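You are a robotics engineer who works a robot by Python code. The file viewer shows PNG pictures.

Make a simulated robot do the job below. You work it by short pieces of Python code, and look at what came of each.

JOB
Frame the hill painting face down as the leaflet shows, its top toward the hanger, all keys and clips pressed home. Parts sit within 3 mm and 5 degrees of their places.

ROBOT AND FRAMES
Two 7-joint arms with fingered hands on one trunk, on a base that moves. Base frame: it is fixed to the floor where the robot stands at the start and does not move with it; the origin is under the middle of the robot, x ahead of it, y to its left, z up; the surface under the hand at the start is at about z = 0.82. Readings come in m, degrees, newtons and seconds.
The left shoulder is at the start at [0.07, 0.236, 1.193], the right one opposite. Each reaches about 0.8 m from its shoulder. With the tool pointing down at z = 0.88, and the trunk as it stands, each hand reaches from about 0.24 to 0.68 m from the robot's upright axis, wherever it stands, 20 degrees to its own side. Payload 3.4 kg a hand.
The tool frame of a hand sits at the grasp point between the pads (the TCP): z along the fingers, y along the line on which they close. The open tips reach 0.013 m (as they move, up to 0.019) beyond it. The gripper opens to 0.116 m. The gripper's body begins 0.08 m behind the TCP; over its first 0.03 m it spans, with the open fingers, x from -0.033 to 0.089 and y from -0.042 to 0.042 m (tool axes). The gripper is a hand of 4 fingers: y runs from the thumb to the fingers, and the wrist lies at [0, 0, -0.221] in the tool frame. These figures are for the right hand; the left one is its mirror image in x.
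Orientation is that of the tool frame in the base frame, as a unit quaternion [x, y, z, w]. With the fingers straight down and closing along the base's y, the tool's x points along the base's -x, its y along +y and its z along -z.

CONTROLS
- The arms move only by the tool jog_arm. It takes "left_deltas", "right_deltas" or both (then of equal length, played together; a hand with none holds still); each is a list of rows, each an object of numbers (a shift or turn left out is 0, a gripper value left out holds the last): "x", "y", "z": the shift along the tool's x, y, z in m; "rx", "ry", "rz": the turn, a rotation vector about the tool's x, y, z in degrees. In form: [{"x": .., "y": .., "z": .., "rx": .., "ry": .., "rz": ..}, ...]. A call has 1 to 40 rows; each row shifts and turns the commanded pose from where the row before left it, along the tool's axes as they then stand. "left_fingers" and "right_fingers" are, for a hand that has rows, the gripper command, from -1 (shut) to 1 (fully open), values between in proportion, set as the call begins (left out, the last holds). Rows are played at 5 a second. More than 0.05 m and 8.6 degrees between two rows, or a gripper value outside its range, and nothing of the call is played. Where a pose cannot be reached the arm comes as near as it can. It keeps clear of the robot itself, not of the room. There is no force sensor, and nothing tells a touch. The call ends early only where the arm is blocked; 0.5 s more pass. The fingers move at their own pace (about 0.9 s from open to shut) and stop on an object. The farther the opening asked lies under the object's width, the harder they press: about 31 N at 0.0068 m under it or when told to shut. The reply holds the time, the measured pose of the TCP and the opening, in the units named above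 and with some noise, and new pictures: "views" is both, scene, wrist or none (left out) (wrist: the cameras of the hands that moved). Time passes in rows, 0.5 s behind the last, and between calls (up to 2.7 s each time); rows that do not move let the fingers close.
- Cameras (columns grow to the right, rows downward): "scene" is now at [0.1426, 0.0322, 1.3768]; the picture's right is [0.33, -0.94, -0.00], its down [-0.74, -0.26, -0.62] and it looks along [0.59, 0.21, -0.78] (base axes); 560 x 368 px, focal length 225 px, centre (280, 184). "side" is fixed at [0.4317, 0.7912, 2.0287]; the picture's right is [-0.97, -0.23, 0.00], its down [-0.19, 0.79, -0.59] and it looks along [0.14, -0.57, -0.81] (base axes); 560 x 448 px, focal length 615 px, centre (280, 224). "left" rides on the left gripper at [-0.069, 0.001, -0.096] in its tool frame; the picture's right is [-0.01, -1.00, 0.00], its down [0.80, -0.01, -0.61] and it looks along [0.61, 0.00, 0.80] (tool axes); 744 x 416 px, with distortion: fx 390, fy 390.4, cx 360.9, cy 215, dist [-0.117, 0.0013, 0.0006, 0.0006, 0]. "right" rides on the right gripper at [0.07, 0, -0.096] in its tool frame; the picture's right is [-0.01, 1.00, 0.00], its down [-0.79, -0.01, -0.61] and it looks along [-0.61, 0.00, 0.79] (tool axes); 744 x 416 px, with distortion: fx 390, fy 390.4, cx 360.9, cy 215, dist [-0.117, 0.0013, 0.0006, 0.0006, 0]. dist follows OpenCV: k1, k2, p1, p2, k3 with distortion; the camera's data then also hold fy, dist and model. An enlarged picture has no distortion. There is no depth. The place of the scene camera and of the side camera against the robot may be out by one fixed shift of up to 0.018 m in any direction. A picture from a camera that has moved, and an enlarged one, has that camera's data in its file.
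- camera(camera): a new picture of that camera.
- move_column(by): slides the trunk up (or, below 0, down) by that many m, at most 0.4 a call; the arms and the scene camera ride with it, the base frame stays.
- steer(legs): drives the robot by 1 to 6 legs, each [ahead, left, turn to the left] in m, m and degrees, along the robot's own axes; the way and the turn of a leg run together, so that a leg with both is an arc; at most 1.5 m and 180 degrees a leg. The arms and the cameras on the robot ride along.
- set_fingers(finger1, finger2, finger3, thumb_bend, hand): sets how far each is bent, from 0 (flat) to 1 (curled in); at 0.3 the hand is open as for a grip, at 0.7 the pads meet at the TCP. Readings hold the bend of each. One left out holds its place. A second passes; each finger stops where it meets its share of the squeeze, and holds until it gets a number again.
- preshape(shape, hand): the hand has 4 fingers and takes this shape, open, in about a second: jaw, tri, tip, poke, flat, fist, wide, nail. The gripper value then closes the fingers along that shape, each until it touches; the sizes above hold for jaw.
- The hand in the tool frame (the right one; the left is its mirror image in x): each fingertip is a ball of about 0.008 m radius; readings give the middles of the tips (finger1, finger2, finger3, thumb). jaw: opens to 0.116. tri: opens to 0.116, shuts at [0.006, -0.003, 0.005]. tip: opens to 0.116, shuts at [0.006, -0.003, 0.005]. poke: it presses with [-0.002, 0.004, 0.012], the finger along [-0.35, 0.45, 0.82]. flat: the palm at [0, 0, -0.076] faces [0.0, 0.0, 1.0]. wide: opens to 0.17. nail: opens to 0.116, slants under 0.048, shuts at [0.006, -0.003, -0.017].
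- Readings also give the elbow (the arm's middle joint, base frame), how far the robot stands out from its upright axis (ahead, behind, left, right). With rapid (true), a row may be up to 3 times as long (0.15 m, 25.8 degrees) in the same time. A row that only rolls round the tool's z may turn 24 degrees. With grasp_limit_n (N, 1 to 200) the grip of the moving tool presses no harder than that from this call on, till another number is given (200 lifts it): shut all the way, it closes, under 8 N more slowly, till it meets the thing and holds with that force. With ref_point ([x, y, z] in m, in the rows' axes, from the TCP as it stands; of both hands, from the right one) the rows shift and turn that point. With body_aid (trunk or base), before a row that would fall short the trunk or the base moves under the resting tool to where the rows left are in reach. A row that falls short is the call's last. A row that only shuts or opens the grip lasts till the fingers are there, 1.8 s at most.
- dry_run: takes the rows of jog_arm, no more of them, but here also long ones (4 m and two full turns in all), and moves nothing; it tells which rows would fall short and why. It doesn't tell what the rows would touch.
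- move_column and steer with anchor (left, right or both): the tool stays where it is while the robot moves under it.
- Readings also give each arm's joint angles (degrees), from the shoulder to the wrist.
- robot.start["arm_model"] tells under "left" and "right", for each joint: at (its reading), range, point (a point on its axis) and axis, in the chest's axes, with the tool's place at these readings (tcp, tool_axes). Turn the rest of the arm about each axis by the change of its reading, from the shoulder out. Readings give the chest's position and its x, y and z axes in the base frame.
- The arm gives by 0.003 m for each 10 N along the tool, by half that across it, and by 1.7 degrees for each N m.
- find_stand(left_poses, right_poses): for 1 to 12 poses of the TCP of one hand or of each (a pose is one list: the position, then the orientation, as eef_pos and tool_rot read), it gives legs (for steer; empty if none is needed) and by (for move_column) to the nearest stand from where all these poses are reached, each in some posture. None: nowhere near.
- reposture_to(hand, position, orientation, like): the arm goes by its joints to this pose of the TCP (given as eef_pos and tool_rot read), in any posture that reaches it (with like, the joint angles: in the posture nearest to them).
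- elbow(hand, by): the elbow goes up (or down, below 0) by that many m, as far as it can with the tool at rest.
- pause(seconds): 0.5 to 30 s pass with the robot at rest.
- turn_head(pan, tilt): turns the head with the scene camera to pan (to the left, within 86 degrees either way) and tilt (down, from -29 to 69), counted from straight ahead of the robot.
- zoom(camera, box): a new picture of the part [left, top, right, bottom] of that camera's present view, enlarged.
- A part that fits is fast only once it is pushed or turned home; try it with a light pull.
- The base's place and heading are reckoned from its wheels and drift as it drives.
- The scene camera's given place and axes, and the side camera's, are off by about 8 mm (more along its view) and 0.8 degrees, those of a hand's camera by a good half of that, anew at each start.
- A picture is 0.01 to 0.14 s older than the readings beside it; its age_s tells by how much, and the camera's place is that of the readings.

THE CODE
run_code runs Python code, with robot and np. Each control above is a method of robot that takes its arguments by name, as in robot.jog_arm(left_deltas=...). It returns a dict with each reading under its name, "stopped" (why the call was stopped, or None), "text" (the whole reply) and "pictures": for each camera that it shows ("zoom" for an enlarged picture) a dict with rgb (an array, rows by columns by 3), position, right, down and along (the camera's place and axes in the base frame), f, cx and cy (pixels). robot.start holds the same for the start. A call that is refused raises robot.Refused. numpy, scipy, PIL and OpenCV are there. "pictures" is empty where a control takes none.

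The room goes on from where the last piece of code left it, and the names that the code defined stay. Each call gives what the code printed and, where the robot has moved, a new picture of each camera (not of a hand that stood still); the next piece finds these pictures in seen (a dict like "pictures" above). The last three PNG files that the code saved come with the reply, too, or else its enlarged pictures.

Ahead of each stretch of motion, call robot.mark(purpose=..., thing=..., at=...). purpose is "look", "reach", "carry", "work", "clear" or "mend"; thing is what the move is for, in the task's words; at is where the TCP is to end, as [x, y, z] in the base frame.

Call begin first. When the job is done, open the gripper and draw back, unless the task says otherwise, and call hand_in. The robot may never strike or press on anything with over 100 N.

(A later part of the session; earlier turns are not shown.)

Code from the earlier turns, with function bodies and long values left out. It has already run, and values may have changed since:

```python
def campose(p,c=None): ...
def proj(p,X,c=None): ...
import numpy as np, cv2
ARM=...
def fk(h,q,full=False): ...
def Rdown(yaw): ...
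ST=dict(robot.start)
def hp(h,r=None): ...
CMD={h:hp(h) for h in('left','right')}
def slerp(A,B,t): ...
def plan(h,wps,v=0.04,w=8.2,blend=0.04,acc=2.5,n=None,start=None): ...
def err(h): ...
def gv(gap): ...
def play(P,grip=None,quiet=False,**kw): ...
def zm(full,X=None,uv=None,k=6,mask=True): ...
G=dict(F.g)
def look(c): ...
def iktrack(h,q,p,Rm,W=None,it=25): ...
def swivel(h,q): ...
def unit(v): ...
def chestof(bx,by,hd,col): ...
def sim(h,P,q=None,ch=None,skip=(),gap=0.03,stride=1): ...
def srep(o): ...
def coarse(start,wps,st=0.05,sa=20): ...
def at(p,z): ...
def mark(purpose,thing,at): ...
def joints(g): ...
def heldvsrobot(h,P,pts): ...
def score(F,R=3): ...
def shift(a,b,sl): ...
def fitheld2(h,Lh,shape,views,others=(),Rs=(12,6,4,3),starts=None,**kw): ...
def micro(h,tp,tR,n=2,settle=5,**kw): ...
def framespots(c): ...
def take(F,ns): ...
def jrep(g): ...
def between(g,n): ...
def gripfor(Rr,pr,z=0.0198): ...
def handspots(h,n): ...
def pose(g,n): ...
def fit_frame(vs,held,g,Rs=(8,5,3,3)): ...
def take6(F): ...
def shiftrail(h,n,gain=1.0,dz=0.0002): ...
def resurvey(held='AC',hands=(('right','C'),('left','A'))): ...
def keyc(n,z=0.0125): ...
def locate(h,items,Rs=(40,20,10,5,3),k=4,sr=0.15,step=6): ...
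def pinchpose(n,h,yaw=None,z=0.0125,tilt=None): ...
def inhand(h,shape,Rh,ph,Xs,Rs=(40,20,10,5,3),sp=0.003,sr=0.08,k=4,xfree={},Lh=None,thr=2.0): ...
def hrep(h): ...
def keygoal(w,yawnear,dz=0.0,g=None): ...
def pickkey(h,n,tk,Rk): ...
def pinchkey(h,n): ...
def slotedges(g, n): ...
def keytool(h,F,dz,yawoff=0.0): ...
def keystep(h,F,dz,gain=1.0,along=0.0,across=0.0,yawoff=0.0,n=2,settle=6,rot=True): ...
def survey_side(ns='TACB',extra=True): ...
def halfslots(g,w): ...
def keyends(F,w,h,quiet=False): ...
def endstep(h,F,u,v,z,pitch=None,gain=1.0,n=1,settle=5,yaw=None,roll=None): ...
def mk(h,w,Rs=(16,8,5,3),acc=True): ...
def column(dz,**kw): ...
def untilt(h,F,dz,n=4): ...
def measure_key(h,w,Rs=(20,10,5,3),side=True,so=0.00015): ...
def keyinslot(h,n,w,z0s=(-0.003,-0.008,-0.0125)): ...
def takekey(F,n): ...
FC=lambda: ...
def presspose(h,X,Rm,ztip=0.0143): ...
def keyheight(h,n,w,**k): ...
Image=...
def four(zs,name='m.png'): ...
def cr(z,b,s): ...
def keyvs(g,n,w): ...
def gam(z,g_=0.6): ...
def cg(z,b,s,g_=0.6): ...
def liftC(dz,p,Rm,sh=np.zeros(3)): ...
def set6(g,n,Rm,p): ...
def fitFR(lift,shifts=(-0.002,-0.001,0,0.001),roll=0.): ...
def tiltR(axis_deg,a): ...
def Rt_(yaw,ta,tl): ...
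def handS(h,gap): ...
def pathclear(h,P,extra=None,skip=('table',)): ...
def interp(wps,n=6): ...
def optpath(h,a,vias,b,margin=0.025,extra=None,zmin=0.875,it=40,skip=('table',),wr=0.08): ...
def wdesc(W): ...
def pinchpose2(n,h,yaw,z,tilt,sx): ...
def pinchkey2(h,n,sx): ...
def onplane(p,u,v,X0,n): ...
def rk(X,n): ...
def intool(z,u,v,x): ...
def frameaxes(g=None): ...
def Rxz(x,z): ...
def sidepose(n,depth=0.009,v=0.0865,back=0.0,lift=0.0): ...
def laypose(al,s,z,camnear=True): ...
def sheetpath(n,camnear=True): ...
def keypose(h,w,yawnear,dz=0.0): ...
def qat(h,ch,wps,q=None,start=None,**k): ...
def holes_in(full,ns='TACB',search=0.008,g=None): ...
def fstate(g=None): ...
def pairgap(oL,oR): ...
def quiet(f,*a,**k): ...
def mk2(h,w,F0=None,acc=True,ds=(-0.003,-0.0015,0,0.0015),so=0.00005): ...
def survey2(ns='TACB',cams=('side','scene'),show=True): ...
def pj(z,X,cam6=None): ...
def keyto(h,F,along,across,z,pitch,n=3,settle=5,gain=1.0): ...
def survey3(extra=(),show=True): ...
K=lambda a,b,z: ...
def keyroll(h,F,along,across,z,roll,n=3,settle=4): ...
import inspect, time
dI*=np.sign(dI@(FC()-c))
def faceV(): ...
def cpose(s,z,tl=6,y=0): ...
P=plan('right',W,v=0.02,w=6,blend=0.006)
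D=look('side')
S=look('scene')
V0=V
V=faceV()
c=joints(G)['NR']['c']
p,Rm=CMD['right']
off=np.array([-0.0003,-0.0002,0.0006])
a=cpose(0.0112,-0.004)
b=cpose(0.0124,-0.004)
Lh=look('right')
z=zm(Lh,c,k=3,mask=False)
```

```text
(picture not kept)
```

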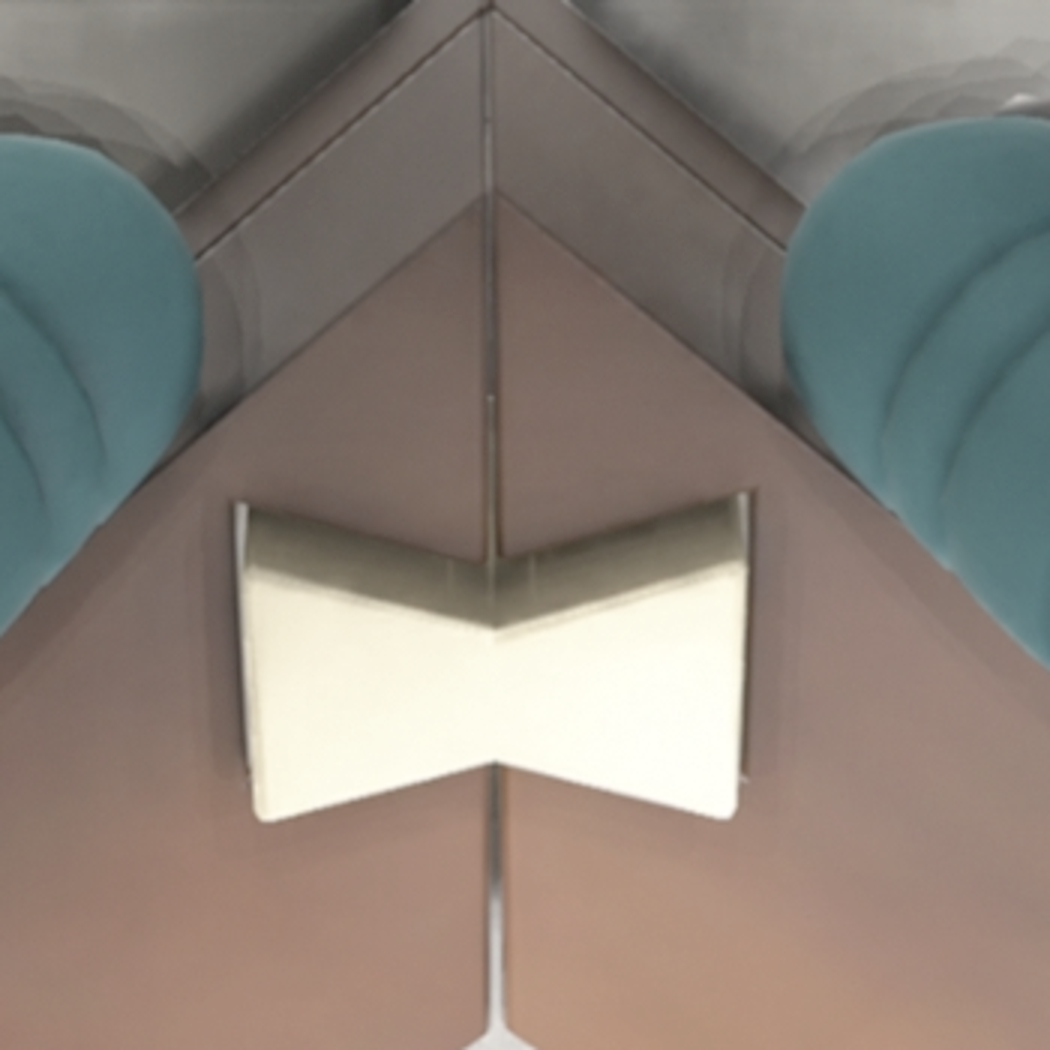

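```python
J=joints(G)['NR']; c=J['c']; V=faceV()
p,Rm=CMD['right']; R0=cpose(0,0,0)[1]
def ppose(X,Rm,sx,sy,gap): return X-Rm@np.array([sx,sy*(gap/2+0.008+0.0005),0.0143])
pk=ppose(c+[0,0,0.0035],R0,-0.019,1,0.030)-off
W=[(p-dI*0.002+[0,0,0.002],Rm),(p-dI*0.002+[0,0,0.021],Rm),(pk+[0,0,0.006],R0),(pk+[0,0,0.003],R0)]
P=plan('right',W,v=0.016,w=6,blend=0.005); print(len(P),[np.round((a-p)*1000,1).tolist() for a,_ in P])
mark('work','key at the near-right corner (press home)',pk.tolist())
play({'right':[(p,Rm)]+P+[P[-1]]*2},{'right':gv(0.030)},quiet=True,grasp_limit_n=60); print(err('right'),ST['right_fingertips'])
Lh=look('right'); z=zm(Lh,c,k=3,mask=False); D=look('side'); S=look('scene')
four([gam(z),gam(zm(Lh,c,k=1.6,mask=False)),gam(zm(D,c)),gam(zm(S,c))])
r=survey3(show=False); fstate(); print(((joints(G)['NR']['c']-c)*1000).round(2))
```

```text
6 [[-1.0, -1.2, 2.3], [-1.3, -1.5, 10.9], [3.9, -2.3, 21.0], [17.4, -4.2, 20.9], [25.9, -5.5, 20.4], [26.7, -5.6, 17.8]]
(array([ 2.5353, -1.9611,  1.528 ]), array([ 0.2484, -0.2636,  0.3521])) [[0.0192, 0.0229, 0.0052], [-0.0191, 0.023, 0.0051], [-0.0199, -0.0232, 0.0051], [0.0192, -0.0223, 0.0052]]
angles T,A,C,B 4.6 4.13 4.02 4.62
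{'FL': (0.65, 0.09), 'FR': (0.41, 0.23), 'NL': (0.42, 0.05), 'NR': (0.5, 0.33)}
   A ends off (along T, inward) [[0.3, 0.4], [2.2, 0.4]]
   C ends off (along T, inward) [[1.8, 0.3], [-0.6, 0.3]]
   B ends off (along T, inward) [[1.8, 0.8], [1.8, 0.7]]
[0.05 0.   0.  ]
at 300 s; pictures: scene, right, side, m.png, t.png
```

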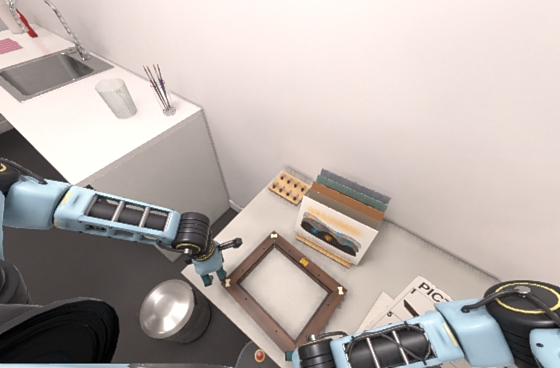

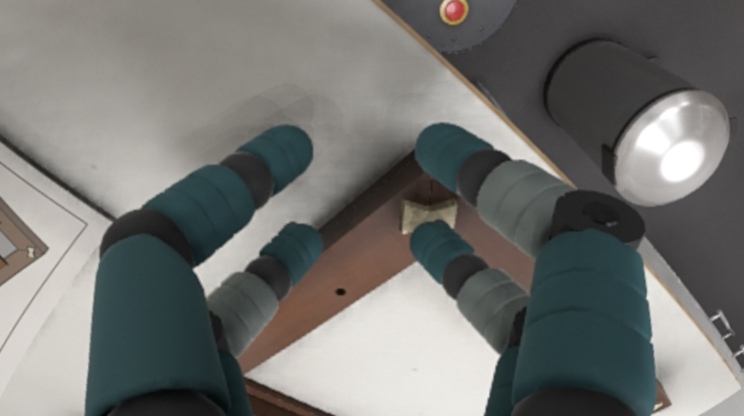

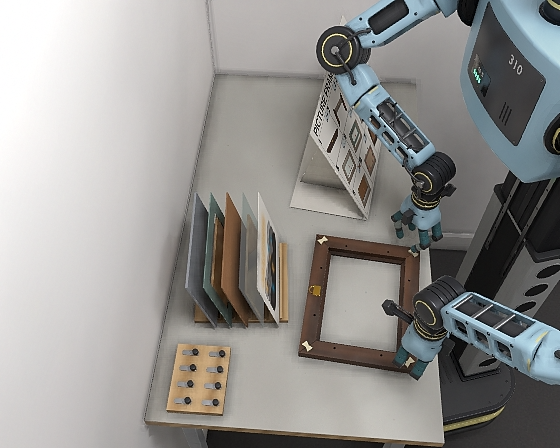

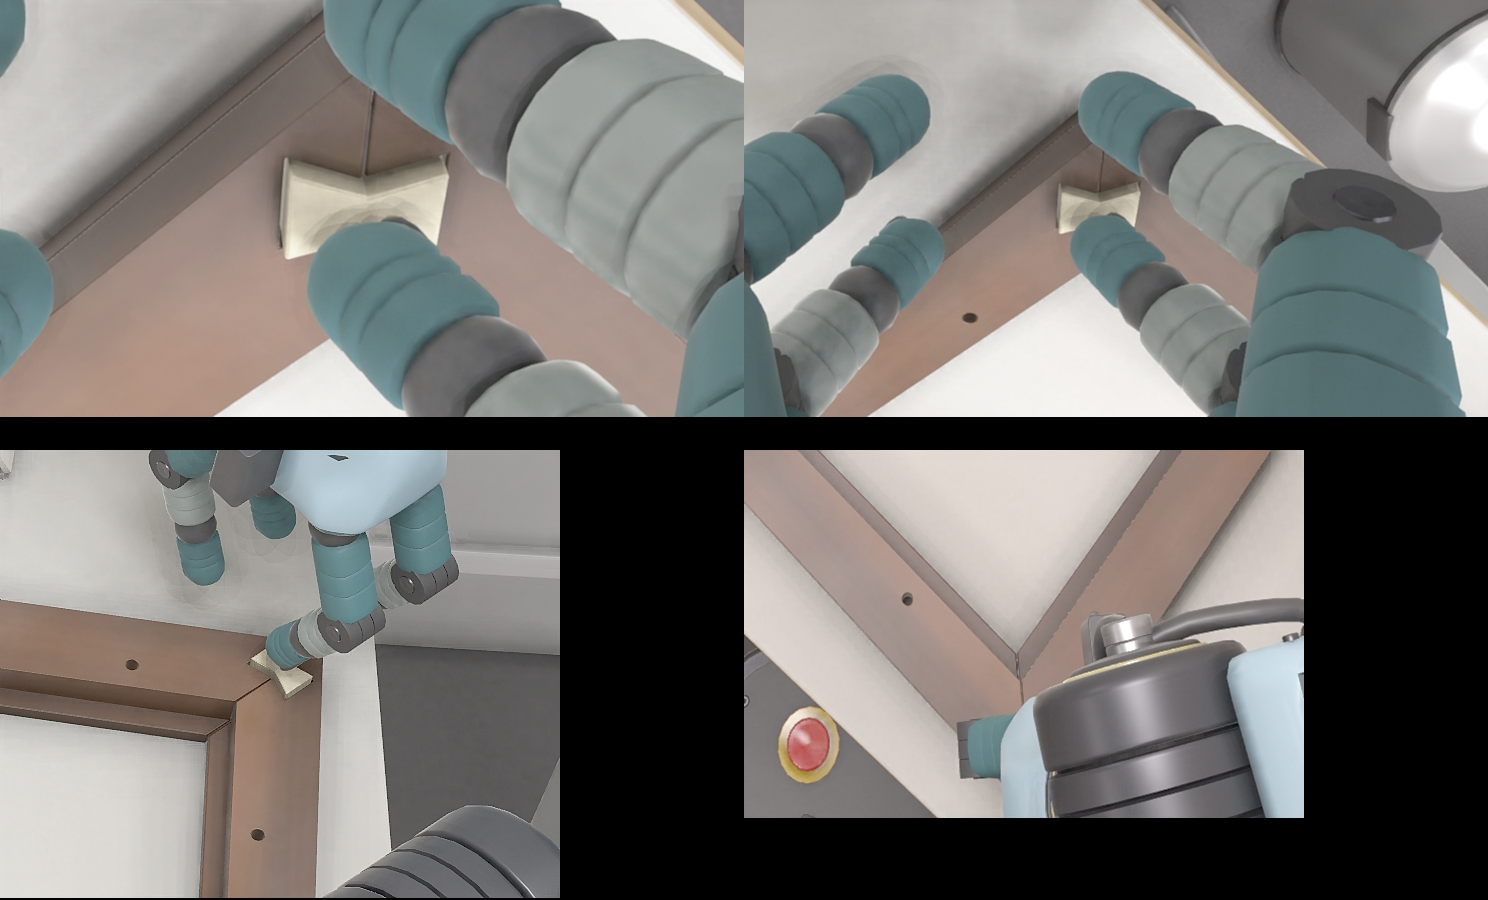

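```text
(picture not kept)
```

```python
p,Rm=CMD['right']; zt=pk[2]-0.0155
P=[(at(p,zz),Rm) for zz in np.linspace(p[2],zt,6)[1:]]
play({'right':P+[P[-1]]},quiet=True); print(err('right'),ST['right_fingertips'])
Lh=look('right'); z1=zm(Lh,c,k=3,mask=False); z1s=zm(look('side'),c)
P=[(at(p,zz),Rm) for zz in (zt+0.005,zt+0.011,zt+0.018)]+[(at(p,zt+0.030)-Rm[:,1]*(-0.008),Rm),(at(p,zt+0.036)+Rm[:,1]*0.018,Rm)]
mark('clear','key at the near-right corner',P[-1][0].tolist())
play({'right':P},quiet=True); print(err('right'))
Lh=look('right'); z=zm(Lh,c,k=3,mask=False); D=look('side')
four([gam(z1),gam(z),gam(z1s),gam(zm(D,c))])
r=survey3(show=False); fstate(); print(((joints(G)['NR']['c']-c)*1000).round(2))
```

```text
(array([-2.1892,  2.1106, 11.028 ]), array([1.8003, 0.2028, 0.504 ])) [[0.0192, 0.0229, 0.0052], [-0.0184, 0.0195, 0.0017], [-0.0199, -0.0232, 0.0051], [0.0192, -0.0223, 0.0052]]
(array([ 0.3178, -0.2744,  1.028 ]), array([ 0.2485, -0.2637,  0.248 ]))
angles T,A,C,B 4.56 3.97 4.01 4.42
{'FL': (0.64, 0.08), 'FR': (0.94, 0.03), 'NL': (0.44, 0.07), 'NR': (1.17, -0.05)}
   A ends off (along T, inward) [[0.2, 0.3], [2.7, 0.3]]
   C ends off (along T, inward) [[1.5, 0.8], [-0.8, 0.8]]
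   B ends off (along T, inward) [[2.2, 0.7], [2.2, 1.5]]
[-0.74  0.12  0.  ]
at 303 s; pictures: scene, right, side, m.png, t.png
```

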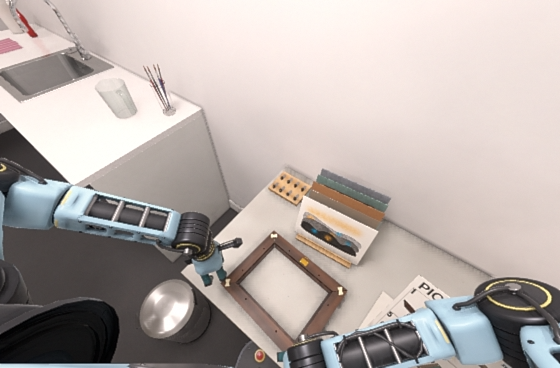

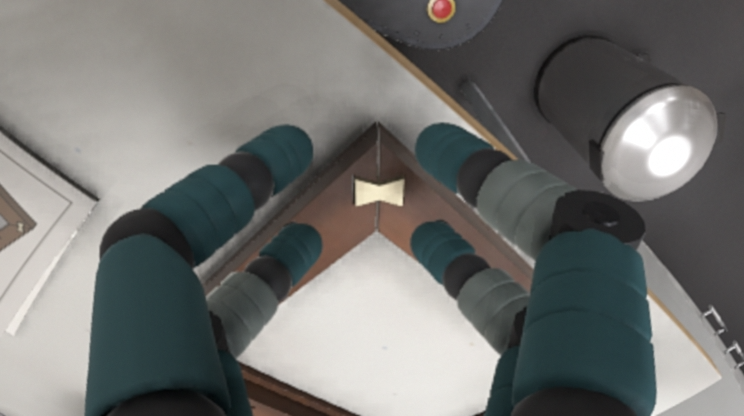

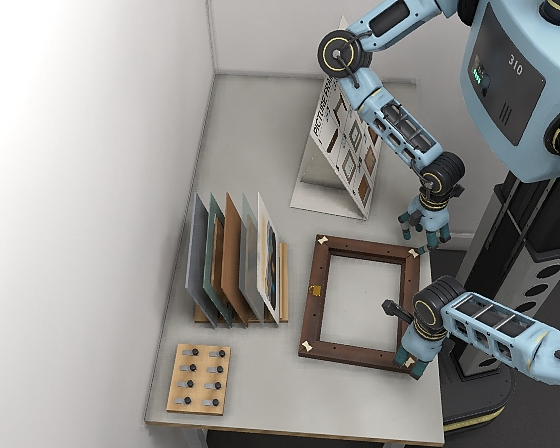

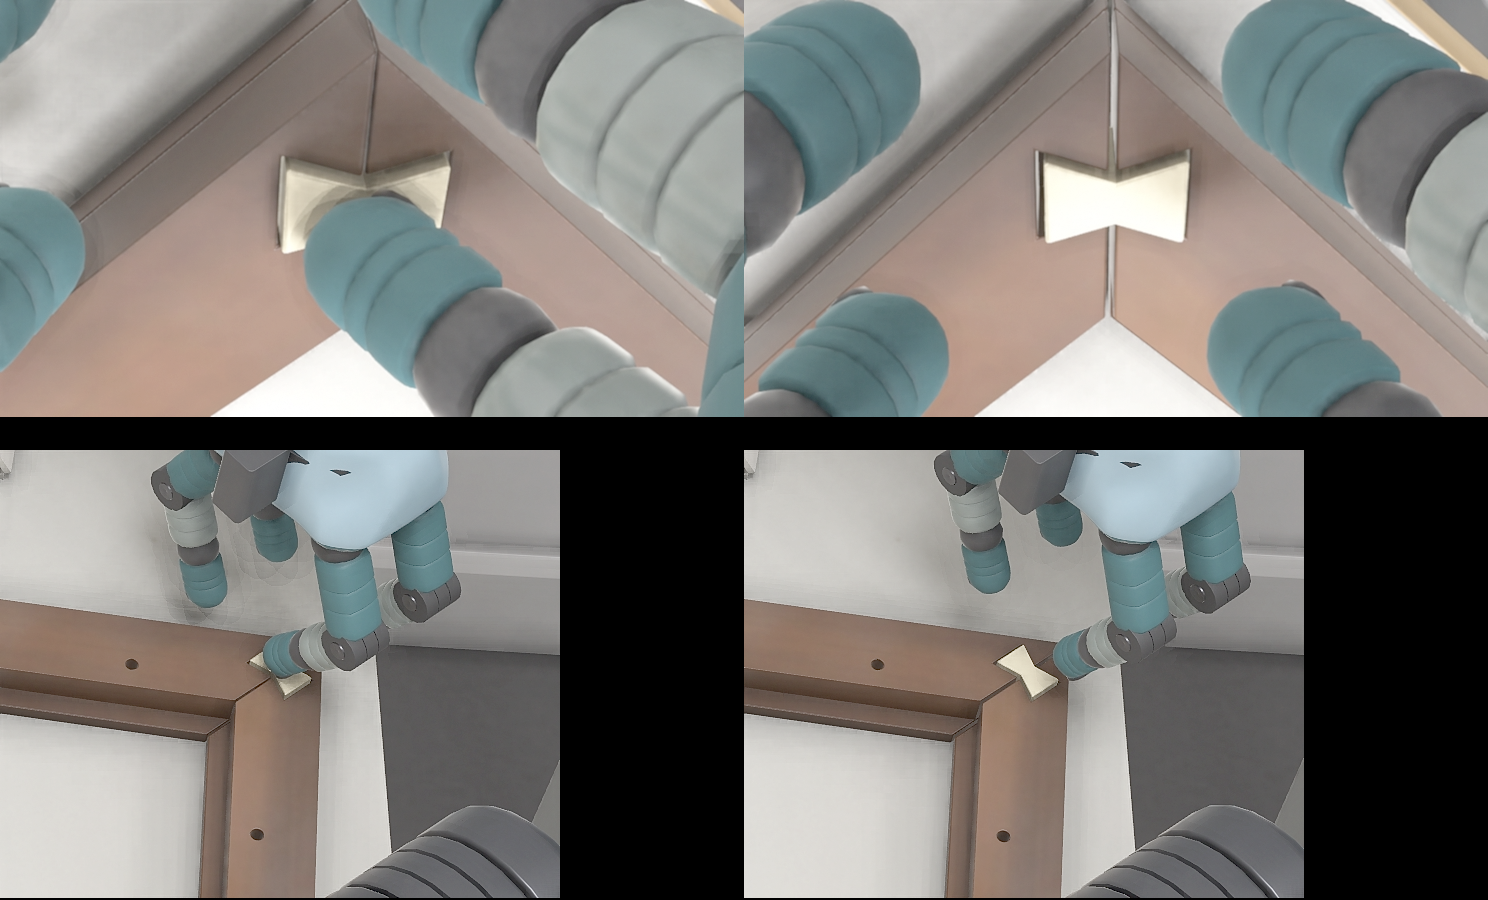

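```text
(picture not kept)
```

```python
c=joints(G)['NR']['c']; z=zm(Lh,c,k=6,mask=False)
Image.fromarray(cg(z,(190,70,560,330),3,0.7)).save('m.png')
o,Rc=campose(z); print(z['f'],((c-o)@Rc[:,2]),np.degrees(np.arccos(-unit(c-o)[2])))
im=z['rgb'].astype(float).mean(2)
for x in(280,320,410,450): print(x,[int(v) for v in im[115:175,x-2:x+3].mean(1)])
Fk=keyheight('right','K3','NR')
```

```text
2326.0 0.16411653325964007 34.662960814122435
280 [35, 35, 37, 40, 43, 46, 50, 55, 60, 64, 68, 71, 74, 76, 77, 79, 80, 83, 87, 94, 104, 125, 149, 171, 183, 185, 187, 196, 208, 217, 220, 221, 221, 221, 221, 221, 222, 222, 223, 224, 225, 225, 225, 226, 225, 225, 225, 225, 226, 226, 226, 226, 227, 227, 227, 227, 227, 227, 227, 227]
320 [77, 76, 75, 74, 73, 73, 73, 72, 68, 63, 52, 41, 36, 38, 41, 44, 46, 49, 54, 59, 63, 68, 71, 75, 77, 80, 81, 84, 86, 87, 88, 98, 122, 149, 170, 185, 194, 199, 205, 216, 223, 225, 225, 226, 227, 228, 228, 228, 229, 229, 229, 229, 229, 229, 229, 230, 229, 230, 230, 230]
410 [59, 57, 55, 51, 44, 38, 34, 28, 21, 19, 20, 22, 25, 29, 35, 42, 50, 57, 59, 61, 64, 66, 68, 69, 72, 76, 81, 84, 86, 92, 104, 122, 143, 162, 176, 178, 175, 176, 183, 192, 198, 203, 205, 206, 207, 208, 209, 210, 211, 211, 211, 211, 212, 212, 213, 213, 213, 213, 214, 214]
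450 [35, 41, 45, 50, 56, 59, 62, 63, 64, 66, 69, 72, 76, 80, 83, 85, 87, 92, 105, 124, 145, 159, 162, 159, 157, 162, 171, 177, 182, 183, 184, 185, 186, 187, 188, 188, 189, 190, 190, 190, 190, 191, 191, 192, 192, 194, 194, 194, 194, 194, 195, 196, 196, 198, 199, 199, 201, 201, 202, 203]
key top above rail mm 1.18 tilt [-3.1 -0.2] gap,slip 0.84 0.35 [('ri', 'K3', 95, 0.33), ('ri', 'K3', 38, 0.25), ('si', 'K3', 26, 0.48), ('sc', 'K3', 4, 1.91)]
at 303 s; pictures: m.png, t.png
```

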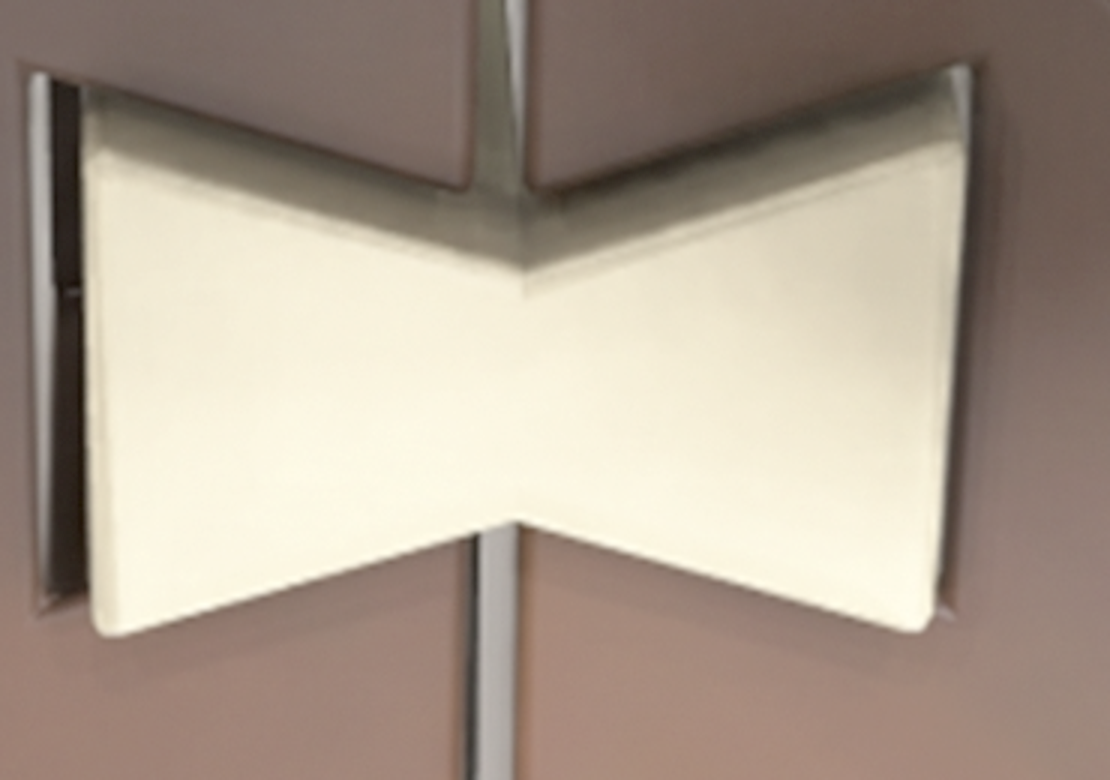

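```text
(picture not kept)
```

```python
D=look('side'); S=look('scene')
a=zm(D,uv=(240,260),k=3.2,mask=False); b=zm(S,uv=(335,215),k=3.3,mask=False); c_=zm(D,uv=(480,200),k=1.8,mask=False); d_=zm(D,uv=(345,130),k=2.6,mask=False)
four([a,b,c_,d_])
import os; print(sorted(os.listdir('.'))[:80])
```

```text
['.link', '.mark', '.new', '.shown', 'a.png', 'all.png', 'b.png', 'c.png', 'lib1.py', 'lib2.py', 'lib3.py', 'lib4.py', 'm.png', 'now.json', 'pics', 'printed.txt', 't.png']
at 303 s; pictures: t.png, m.png
```

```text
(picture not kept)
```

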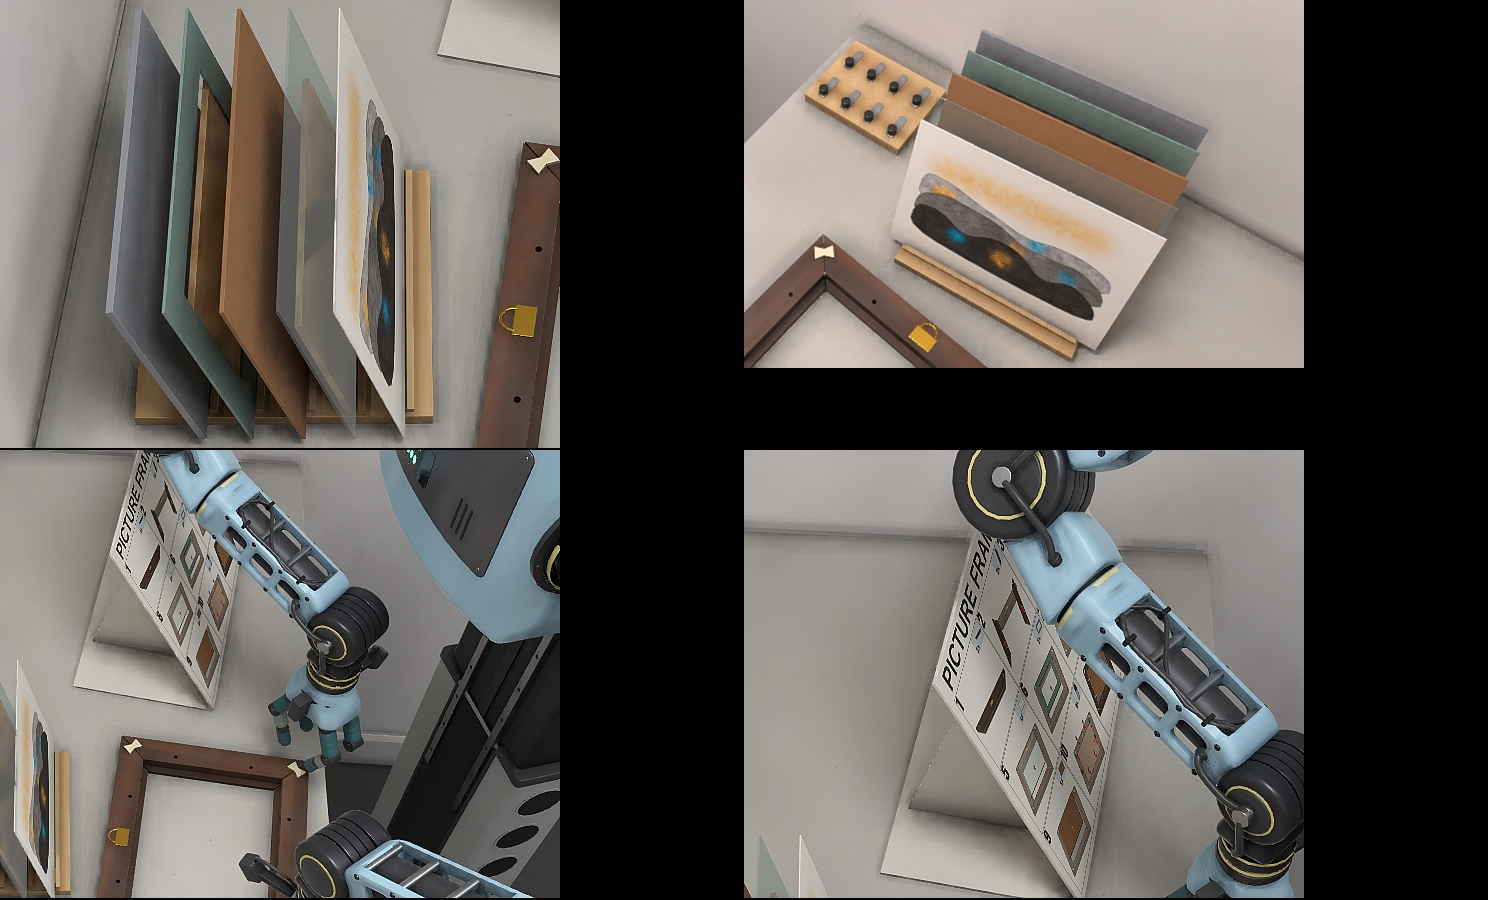

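```python
fc,fx,fy=frameaxes(); print(fc,np.degrees(np.arctan2(fx[1],fx[0])))
def sheetpath(n,camnear=True):
    a=sidepose(n,back=0.04); b=sidepose(n); c=sidepose(n,lift=0.185); d=laypose(25,0.15,1.0,camnear); m=((c[0]+d[0])/2+[0,0,0.05],slerp(c[1],d[1],0.5))
    return [a,b,c,m,d,laypose(35,0.175,0.847,camnear),laypose(42,0.20,0.85,camnear),laypose(42,0.125,0.855,camnear),laypose(25,0.2,0.92,camnear)]
pL=hp('left'); qL=np.array(ST['left_joint angles'],float)
def evalS(bx,by,hd,col,ns=('Gl','Fi'),q0=None):
    ch=chestof(bx,by,hd,col); q=qL if q0 is None else q0
    c,C=ch; p,Rm=fk('left',q)[:2]; st=(c+C@p,C@Rm)
    o=sim('left',coarse(st,[(np.array([0.36,0.28,0.95]),Rdown(-86)),laypose(40,0.2,0.92)],st=0.06,sa=20),q=q,ch=ch); q=o['Q'][-1]; s=laypose(40,0.2,0.92); res=[]
    for n in ns:
        W=sheetpath(n); o=sim('left',coarse(s,W,st=0.05,sa=20),q=q,ch=ch,gap=0.005,skip=('sP','sGl','sBk','sM','sFi')); q=o['Q'][-1]; s=W[-1]; res.append(o)
    Q=np.concatenate([o['Q'] for o in res])
    return dict(e=max(o['e'] for o in res),self=min(o['self'] for o in res),lim=min(o['lim'] for o in res),wall=min(o['wall'] for o in res),table=min(o['table'] for o in res),minelb=Q[:,3].min()),res
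t0=time.time(); R_=[]
for bx,by in((0.16,0.03),(0.2,0.03),(0.175,-0.05),(0.12,0.03)):
    for hd in(-25,-10,5,27):
        for col in(-0.05,0.05,0.15):
            r,_=evalS(bx,by,hd,col); R_.append((bx,by,hd,col,r))
            if r['e']<0.002: print(bx,by,hd,col,{k:round(float(v),3) for k,v in r.items()})
    if time.time()-t0>200: break
print(time.time()-t0)
```

```text
[0.4196 0.0967 0.8402] 4.241708967266219
65.62893629074097
at 303 s; pictures: none, as the robot has not moved
```

```python
for bx,by,hd,col,r in sorted(R_,key=lambda x:x[4]['e'])[:12]: print(bx,by,hd,col,{k:round(float(v),3) for k,v in r.items()})
def detail(bx,by,hd,col,n,q0=None):
    ch=chestof(bx,by,hd,col); c,C=ch; q=qL if q0 is None else q0; p,Rm=fk('left',q)[:2]; st=(c+C@p,C@Rm)
    o=sim('left',coarse(st,[(np.array([0.36,0.28,0.95]),Rdown(-86)),laypose(40,0.2,0.92)],st=0.06,sa=20),q=q,ch=ch); q=o['Q'][-1]; s=laypose(40,0.2,0.92); print(srep(o))
    for w in sheetpath(n):
        o=sim('left',coarse(s,[w]),q=q,ch=ch,gap=0.005,skip=('sP','sGl','sBk','sM','sFi')); q=o['Q'][-1]; s=w; print(w[0].round(3),srep(o),round(swivel('left',q)))
detail(0.16,0.03,-15,0.0,'Gl'); detail(0.16,0.03,-15,0.0,'Fi')
```

```text
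0.12 0.03 -25 0.05 {'e': 0.005, 'self': 0.125, 'lim': 0.0, 'wall': -0.012, 'table': -0.005, 'minelb': 28.585}
0.16 0.03 -25 0.05 {'e': 0.028, 'self': 0.107, 'lim': 0.0, 'wall': -0.012, 'table': -0.004, 'minelb': 49.652}
0.2 0.03 -25 0.05 {'e': 0.052, 'self': 0.088, 'lim': 0.0, 'wall': -0.012, 'table': -0.006, 'minelb': 62.064}
0.16 0.03 -25 0.15 {'e': 0.053, 'self': 0.148, 'lim': 0.0, 'wall': -0.012, 'table': 0.028, 'minelb': 6.433}
0.12 0.03 -25 0.15 {'e': 0.067, 'self': 0.15, 'lim': 0.0, 'wall': -0.012, 'table': 0.018, 'minelb': 2.0}
0.2 0.03 -25 0.15 {'e': 0.067, 'self': 0.146, 'lim': 0.0, 'wall': -0.012, 'table': 0.029, 'minelb': 16.267}
0.2 0.03 27 0.05 {'e': 0.084, 'self': 0.127, 'lim': 0.0, 'wall': 0.014, 'table': -0.026, 'minelb': 10.24}
0.12 0.03 5 0.05 {'e': 0.152, 'self': 0.139, 'lim': 0.0, 'wall': 0.04, 'table': 0.003, 'minelb': 69.141}
0.175 -0.05 27 0.05 {'e': 0.162, 'self': 0.177, 'lim': 0.0, 'wall': 0.062, 'table': -0.025, 'minelb': 2.0}
0.16 0.03 27 0.15 {'e': 0.162, 'self': 0.162, 'lim': 0.0, 'wall': 0.075, 'table': -0.023, 'minelb': 2.0}
0.12 0.03 27 0.05 {'e': 0.167, 'self': 0.197, 'lim': 0.0, 'wall': 0.083, 'table': -0.016, 'minelb': 2.0}
0.16 0.03 27 0.05 {'e': 0.176, 'self': 0.19, 'lim': 0.0, 'wall': 0.047, 'table': -0.023, 'minelb': 2.0}
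({'e': 0.261, 'self': 0.058, 'lim': 0.0, 'sP': 0.045, 'sGl': 0.073, 'table': -0.027}, [168.0, 147.0, -135.0, 144.0, -67.0, 115.0, -172.0])
[0.624 0.254 0.917] ({'e': 0.206, 'self': 0.063, 'lim': 0.0, 'table': 0.058}, [153.0, 147.0, -147.0, 93.0, -51.0, 85.0, -172.0]) 53
[0.634 0.216 0.917] ({'e': 0.055, 'lim': 0.0}, [150.0, 147.0, -147.0, 102.0, -54.0, 78.0, -165.0]) 53
[0.676 0.226 1.097] ({'e': 0.033, 'lim': 0.0}, [170.0, 139.0, -147.0, 105.0, -52.0, 76.0, -142.0]) 41
[0.542 0.236 1.098] ({'e': 0.03, 'lim': 0.0}, [166.0, 147.0, -128.0, 123.0, -54.0, 102.0, -172.0]) 31
[0.408 0.246 1.   ] ({'e': 0.197, 'self': 0.023, 'lim': 0.0}, [170.0, 147.0, -108.0, 144.0, -38.0, 115.0, -172.0]) 20
[0.407 0.271 0.847] ({'e': 0.292, 'self': 0.029, 'lim': 0.0}, [165.0, 147.0, -147.0, 144.0, -82.0, 115.0, -172.0]) 36
[0.405 0.296 0.85 ] ({'e': 0.292, 'lim': 0.0}, [161.0, 147.0, -147.0, 144.0, -86.0, 115.0, -172.0]) 38
[0.41  0.221 0.855] ({'e': 0.277, 'lim': 0.0}, [166.0, 147.0, -147.0, 144.0, -80.0, 115.0, -172.0]) 35
[0.405 0.296 0.92 ] ({'e': 0.27, 'self': 0.032, 'lim': 0.0}, [169.0, 147.0, -119.0, 144.0, -52.0, 115.0, -172.0]) 26
({'e': 0.261, 'self': 0.058, 'lim': 0.0, 'sP': 0.045, 'sGl': 0.073, 'table': -0.027}, [168.0, 147.0, -135.0, 144.0, -67.0, 115.0, -172.0])
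[0.72  0.278 0.917] ({'e': 0.212, 'self': 0.065, 'lim': 0.0, 'wall': 0.072, 'table': 0.068}, [170.0, 147.0, -147.0, 81.0, -61.0, 88.0, -165.0]) 39
[0.73  0.239 0.917] ({'e': 0.078, 'lim': 0.0, 'wall': 0.071}, [170.0, 147.0, -147.0, 86.0, -63.0, 86.0, -161.0]) 38
[0.772 0.25  1.097] ({'e': 0.066, 'lim': 0.0, 'wall': 0.042}, [170.0, 131.0, -147.0, 98.0, -50.0, 70.0, -144.0]) 47
[0.59  0.248 1.098] ({'e': 0.04, 'lim': 0.0, 'wall': 0.065}, [170.0, 147.0, -130.0, 119.0, -58.0, 100.0, -172.0]) 29
[0.408 0.246 1.   ] ({'e': 0.197, 'self': 0.023, 'lim': 0.0}, [170.0, 147.0, -108.0, 144.0, -38.0, 115.0, -172.0]) 20
[0.407 0.271 0.847] ({'e': 0.292, 'self': 0.029, 'lim': 0.0}, [165.0, 147.0, -147.0, 144.0, -82.0, 115.0, -172.0]) 36
[0.405 0.296 0.85 ] ({'e': 0.292, 'lim': 0.0}, [161.0, 147.0, -147.0, 144.0, -86.0, 115.0, -172.0]) 38
[0.41  0.221 0.855] ({'e': 0.277, 'lim': 0.0}, [166.0, 147.0, -147.0, 144.0, -80.0, 115.0, -172.0]) 35
[0.405 0.296 0.92 ] ({'e': 0.27, 'self': 0.032, 'lim': 0.0}, [169.0, 147.0, -119.0, 144.0, -52.0, 115.0, -172.0]) 26
at 303 s; pictures: none, as the robot has not moved
```

```python
def margin(h,q): r=ARM[h]['rng']; return np.minimum(q-r[:,0],r[:,1]-q)
rng_=np.random.default_rng(0)
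def allik(h,ch,w,n=30):
    c,C=ch; r=ARM[h]['rng']; out=[]
    for i in range(n):
        q0=r[:,0]+(r[:,1]-r[:,0])*(0.15+0.7*rng_.random(7)); q,e=iktrack(h,q0,C.T@(w[0]-c),C.T@w[1],it=60)
        if e<3e-4: out.append(q)
    return out
ch=chestof(0.16,0.03,-15,0.03)
for nm,w in(('pickGl',sidepose('Gl')),('pickFi',sidepose('Fi')),('lay',laypose(35,0.175,0.847)),('over',laypose(25,0.15,1.0))):
    S_=allik('left',ch,w,50); S_.sort(key=lambda q:swivel('left',q)); print(nm,len(S_))
    for q in S_[::2]: print('   ',round(swivel('left',q)),q.round(0).tolist(),round(margin('left',q).min()))
```

```text
pickGl 38
    -8 [6.0, -1.0, 54.0, 86.0, 84.0, -115.0, 12.0] 0
    -7 [5.0, -1.0, 54.0, 86.0, 84.0, -114.0, 12.0] 1
    1 [1.0, 2.0, 48.0, 86.0, -90.0, 109.0, -167.0] 5
    3 [0.0, 3.0, 47.0, 86.0, -88.0, 108.0, -167.0] 5
    10 [-3.0, 7.0, 43.0, 86.0, 97.0, -104.0, 12.0] 11
    13 [-5.0, 9.0, 41.0, 86.0, -81.0, 102.0, -168.0] 4
    17 [-7.0, 11.0, 38.0, 86.0, 102.0, -99.0, 11.0] 16
    27 [-11.0, 17.0, 32.0, 86.0, -70.0, 93.0, -170.0] 2
    30 [-12.0, 19.0, 30.0, 86.0, -68.0, 91.0, -171.0] 1
    34 [-14.0, 21.0, 28.0, 86.0, -65.0, 89.0, -172.0] 0
    62 [-22.0, 40.0, 12.0, 86.0, 138.0, -74.0, -3.0] 26
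    81 [-24.0, 53.0, 1.0, 86.0, -24.0, 67.0, 166.0] 6
    113 [-8.0, 75.0, -37.0, 86.0, 10.0, 65.0, 144.0] 28
    119 [5.0, 78.0, -53.0, 86.0, -164.0, -66.0, -40.0] 0
    120 [8.0, 78.0, -57.0, 86.0, -163.0, -66.0, -41.0] 1
    127 [35.0, 80.0, -88.0, 86.0, 25.0, 68.0, 134.0] 38
    133 [59.0, 79.0, -116.0, 86.0, 31.0, 69.0, 130.0] 31
    136 [65.0, 78.0, -124.0, 86.0, -147.0, -70.0, -51.0] 17
    136 [66.0, 78.0, -125.0, 86.0, -147.0, -70.0, -51.0] 17
pickFi 25
    -19 [26.0, 11.0, 57.0, 57.0, 70.0, -114.0, 4.0] 1
    -12 [23.0, 13.0, 51.0, 57.0, 77.0, -111.0, 5.0] 4
    15 [13.0, 24.0, 30.0, 57.0, 101.0, -98.0, 5.0] 17
    33 [9.0, 32.0, 16.0, 57.0, 117.0, -91.0, 2.0] 24
    35 [9.0, 33.0, 15.0, 57.0, 119.0, -90.0, 2.0] 25
    58 [8.0, 44.0, -4.0, 57.0, 139.0, -82.0, -5.0] 25
    83 [13.0, 56.0, -30.0, 57.0, 164.0, -77.0, -15.0] 0
    104 [28.0, 63.0, -61.0, 57.0, 5.0, 76.0, 155.0] 17
    115 [40.0, 65.0, -81.0, 57.0, -164.0, -77.0, -29.0] 0
    115 [40.0, 65.0, -82.0, 57.0, -164.0, -77.0, -30.0] 0
    115 [40.0, 65.0, -82.0, 57.0, -164.0, -77.0, -30.0] 0
    121 [48.0, 65.0, -94.0, 57.0, 22.0, 78.0, 148.0] 24
    153 [76.0, 57.0, -147.0, 57.0, -127.0, -87.0, -44.0] 0
lay 40
    -179 [149.0, 70.0, 121.0, 119.0, 35.0, 45.0, -9.0] 21
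    -165 [-55.0, 118.0, -43.0, 119.0, 50.0, 53.0, -20.0] 11
    -117 [87.0, 27.0, 143.0, 119.0, 85.0, 90.0, -36.0] 4
    -102 [78.0, 17.0, 140.0, 119.0, -87.0, -102.0, 144.0] 7
    -99 [77.0, 15.0, 139.0, 119.0, 95.0, 104.0, -36.0] 8
    -91 [71.0, 9.0, 137.0, 119.0, -81.0, -111.0, 145.0] 4
    -86 [68.0, 6.0, 135.0, 119.0, -77.0, -115.0, 146.0] 0
    39 [-37.0, -6.0, 54.0, 119.0, 77.0, -115.0, -107.0] 0
    41 [-38.0, -5.0, 53.0, 119.0, 78.0, -114.0, -107.0] 1
    43 [-40.0, -4.0, 52.0, 119.0, 80.0, -112.0, -106.0] 3
    45 [-41.0, -3.0, 51.0, 119.0, -99.0, 110.0, 74.0] 5
    53 [-47.0, 2.0, 48.0, 119.0, 86.0, -103.0, -105.0] 12
    75 [-60.0, 16.0, 40.0, 119.0, -82.0, 86.0, 74.0] 6
    80 [-63.0, 20.0, 39.0, 119.0, -79.0, 82.0, 73.0] 3
    85 [-66.0, 23.0, 38.0, 119.0, -76.0, 78.0, 72.0] 0
    108 [100.0, 140.0, -145.0, 119.0, -60.0, 60.0, 65.0] 2
    115 [95.0, 135.0, -145.0, 119.0, -54.0, 56.0, 61.0] 2
    142 [68.0, 116.0, -135.0, 119.0, -23.0, 42.0, 38.0] 12
    146 [62.0, 114.0, -131.0, 119.0, 163.0, -41.0, -147.0] 1
    152 [50.0, 110.0, -122.0, 119.0, -7.0, 39.0, 25.0] 25
over 45
    -171 [-21.0, 139.0, -71.0, 137.0, -143.0, -68.0, 172.0] 0
    -155 [-39.0, 145.0, -63.0, 137.0, 48.0, 77.0, -19.0] 2
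    -150 [-45.0, 147.0, -62.0, 137.0, -129.0, -81.0, 158.0] 0
    -143 [128.0, 29.0, 120.0, 137.0, 55.0, 86.0, -26.0] 7
    -120 [107.0, 18.0, 122.0, 137.0, -116.0, -104.0, 143.0] 7
    -113 [102.0, 15.0, 122.0, 137.0, 67.0, 109.0, -39.0] 6
    -107 [97.0, 12.0, 122.0, 137.0, 69.0, 114.0, -41.0] 1
    44 [-43.0, 1.0, 62.0, 137.0, -69.0, 115.0, 100.0] 0
    45 [-44.0, 1.0, 62.0, 137.0, 111.0, -114.0, -80.0] 1
    53 [-51.0, 5.0, 60.0, 137.0, 114.0, -108.0, -83.0] 7
    58 [-55.0, 7.0, 60.0, 137.0, -65.0, 104.0, 96.0] 7
    62 [-58.0, 9.0, 59.0, 137.0, -63.0, 100.0, 94.0] 7
    67 [-63.0, 12.0, 58.0, 137.0, -61.0, 96.0, 92.0] 3
    71 [-66.0, 14.0, 58.0, 137.0, -59.0, 94.0, 90.0] 0
    71 [-66.0, 14.0, 58.0, 137.0, -59.0, 93.0, 90.0] 0
    71 [-66.0, 14.0, 58.0, 137.0, 121.0, -93.0, -90.0] 0
    116 [73.0, 144.0, -116.0, 137.0, 148.0, -65.0, -118.0] 3
    128 [60.0, 140.0, -111.0, 137.0, -22.0, 60.0, 52.0] 7
    132 [54.0, 138.0, -108.0, 137.0, -17.0, 58.0, 47.0] 7
    148 [34.0, 135.0, -99.0, 137.0, -1.0, 56.0, 31.0] 7
    163 [13.0, 134.0, -87.0, 137.0, 14.0, 58.0, 15.0] 7
    170 [3.0, 134.0, -82.0, 137.0, -159.0, -60.0, -172.0] 0
    177 [-7.0, 136.0, -77.0, 137.0, 28.0, 62.0, 1.0] 7
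at 303 s; pictures: none, as the robot has not moved
```

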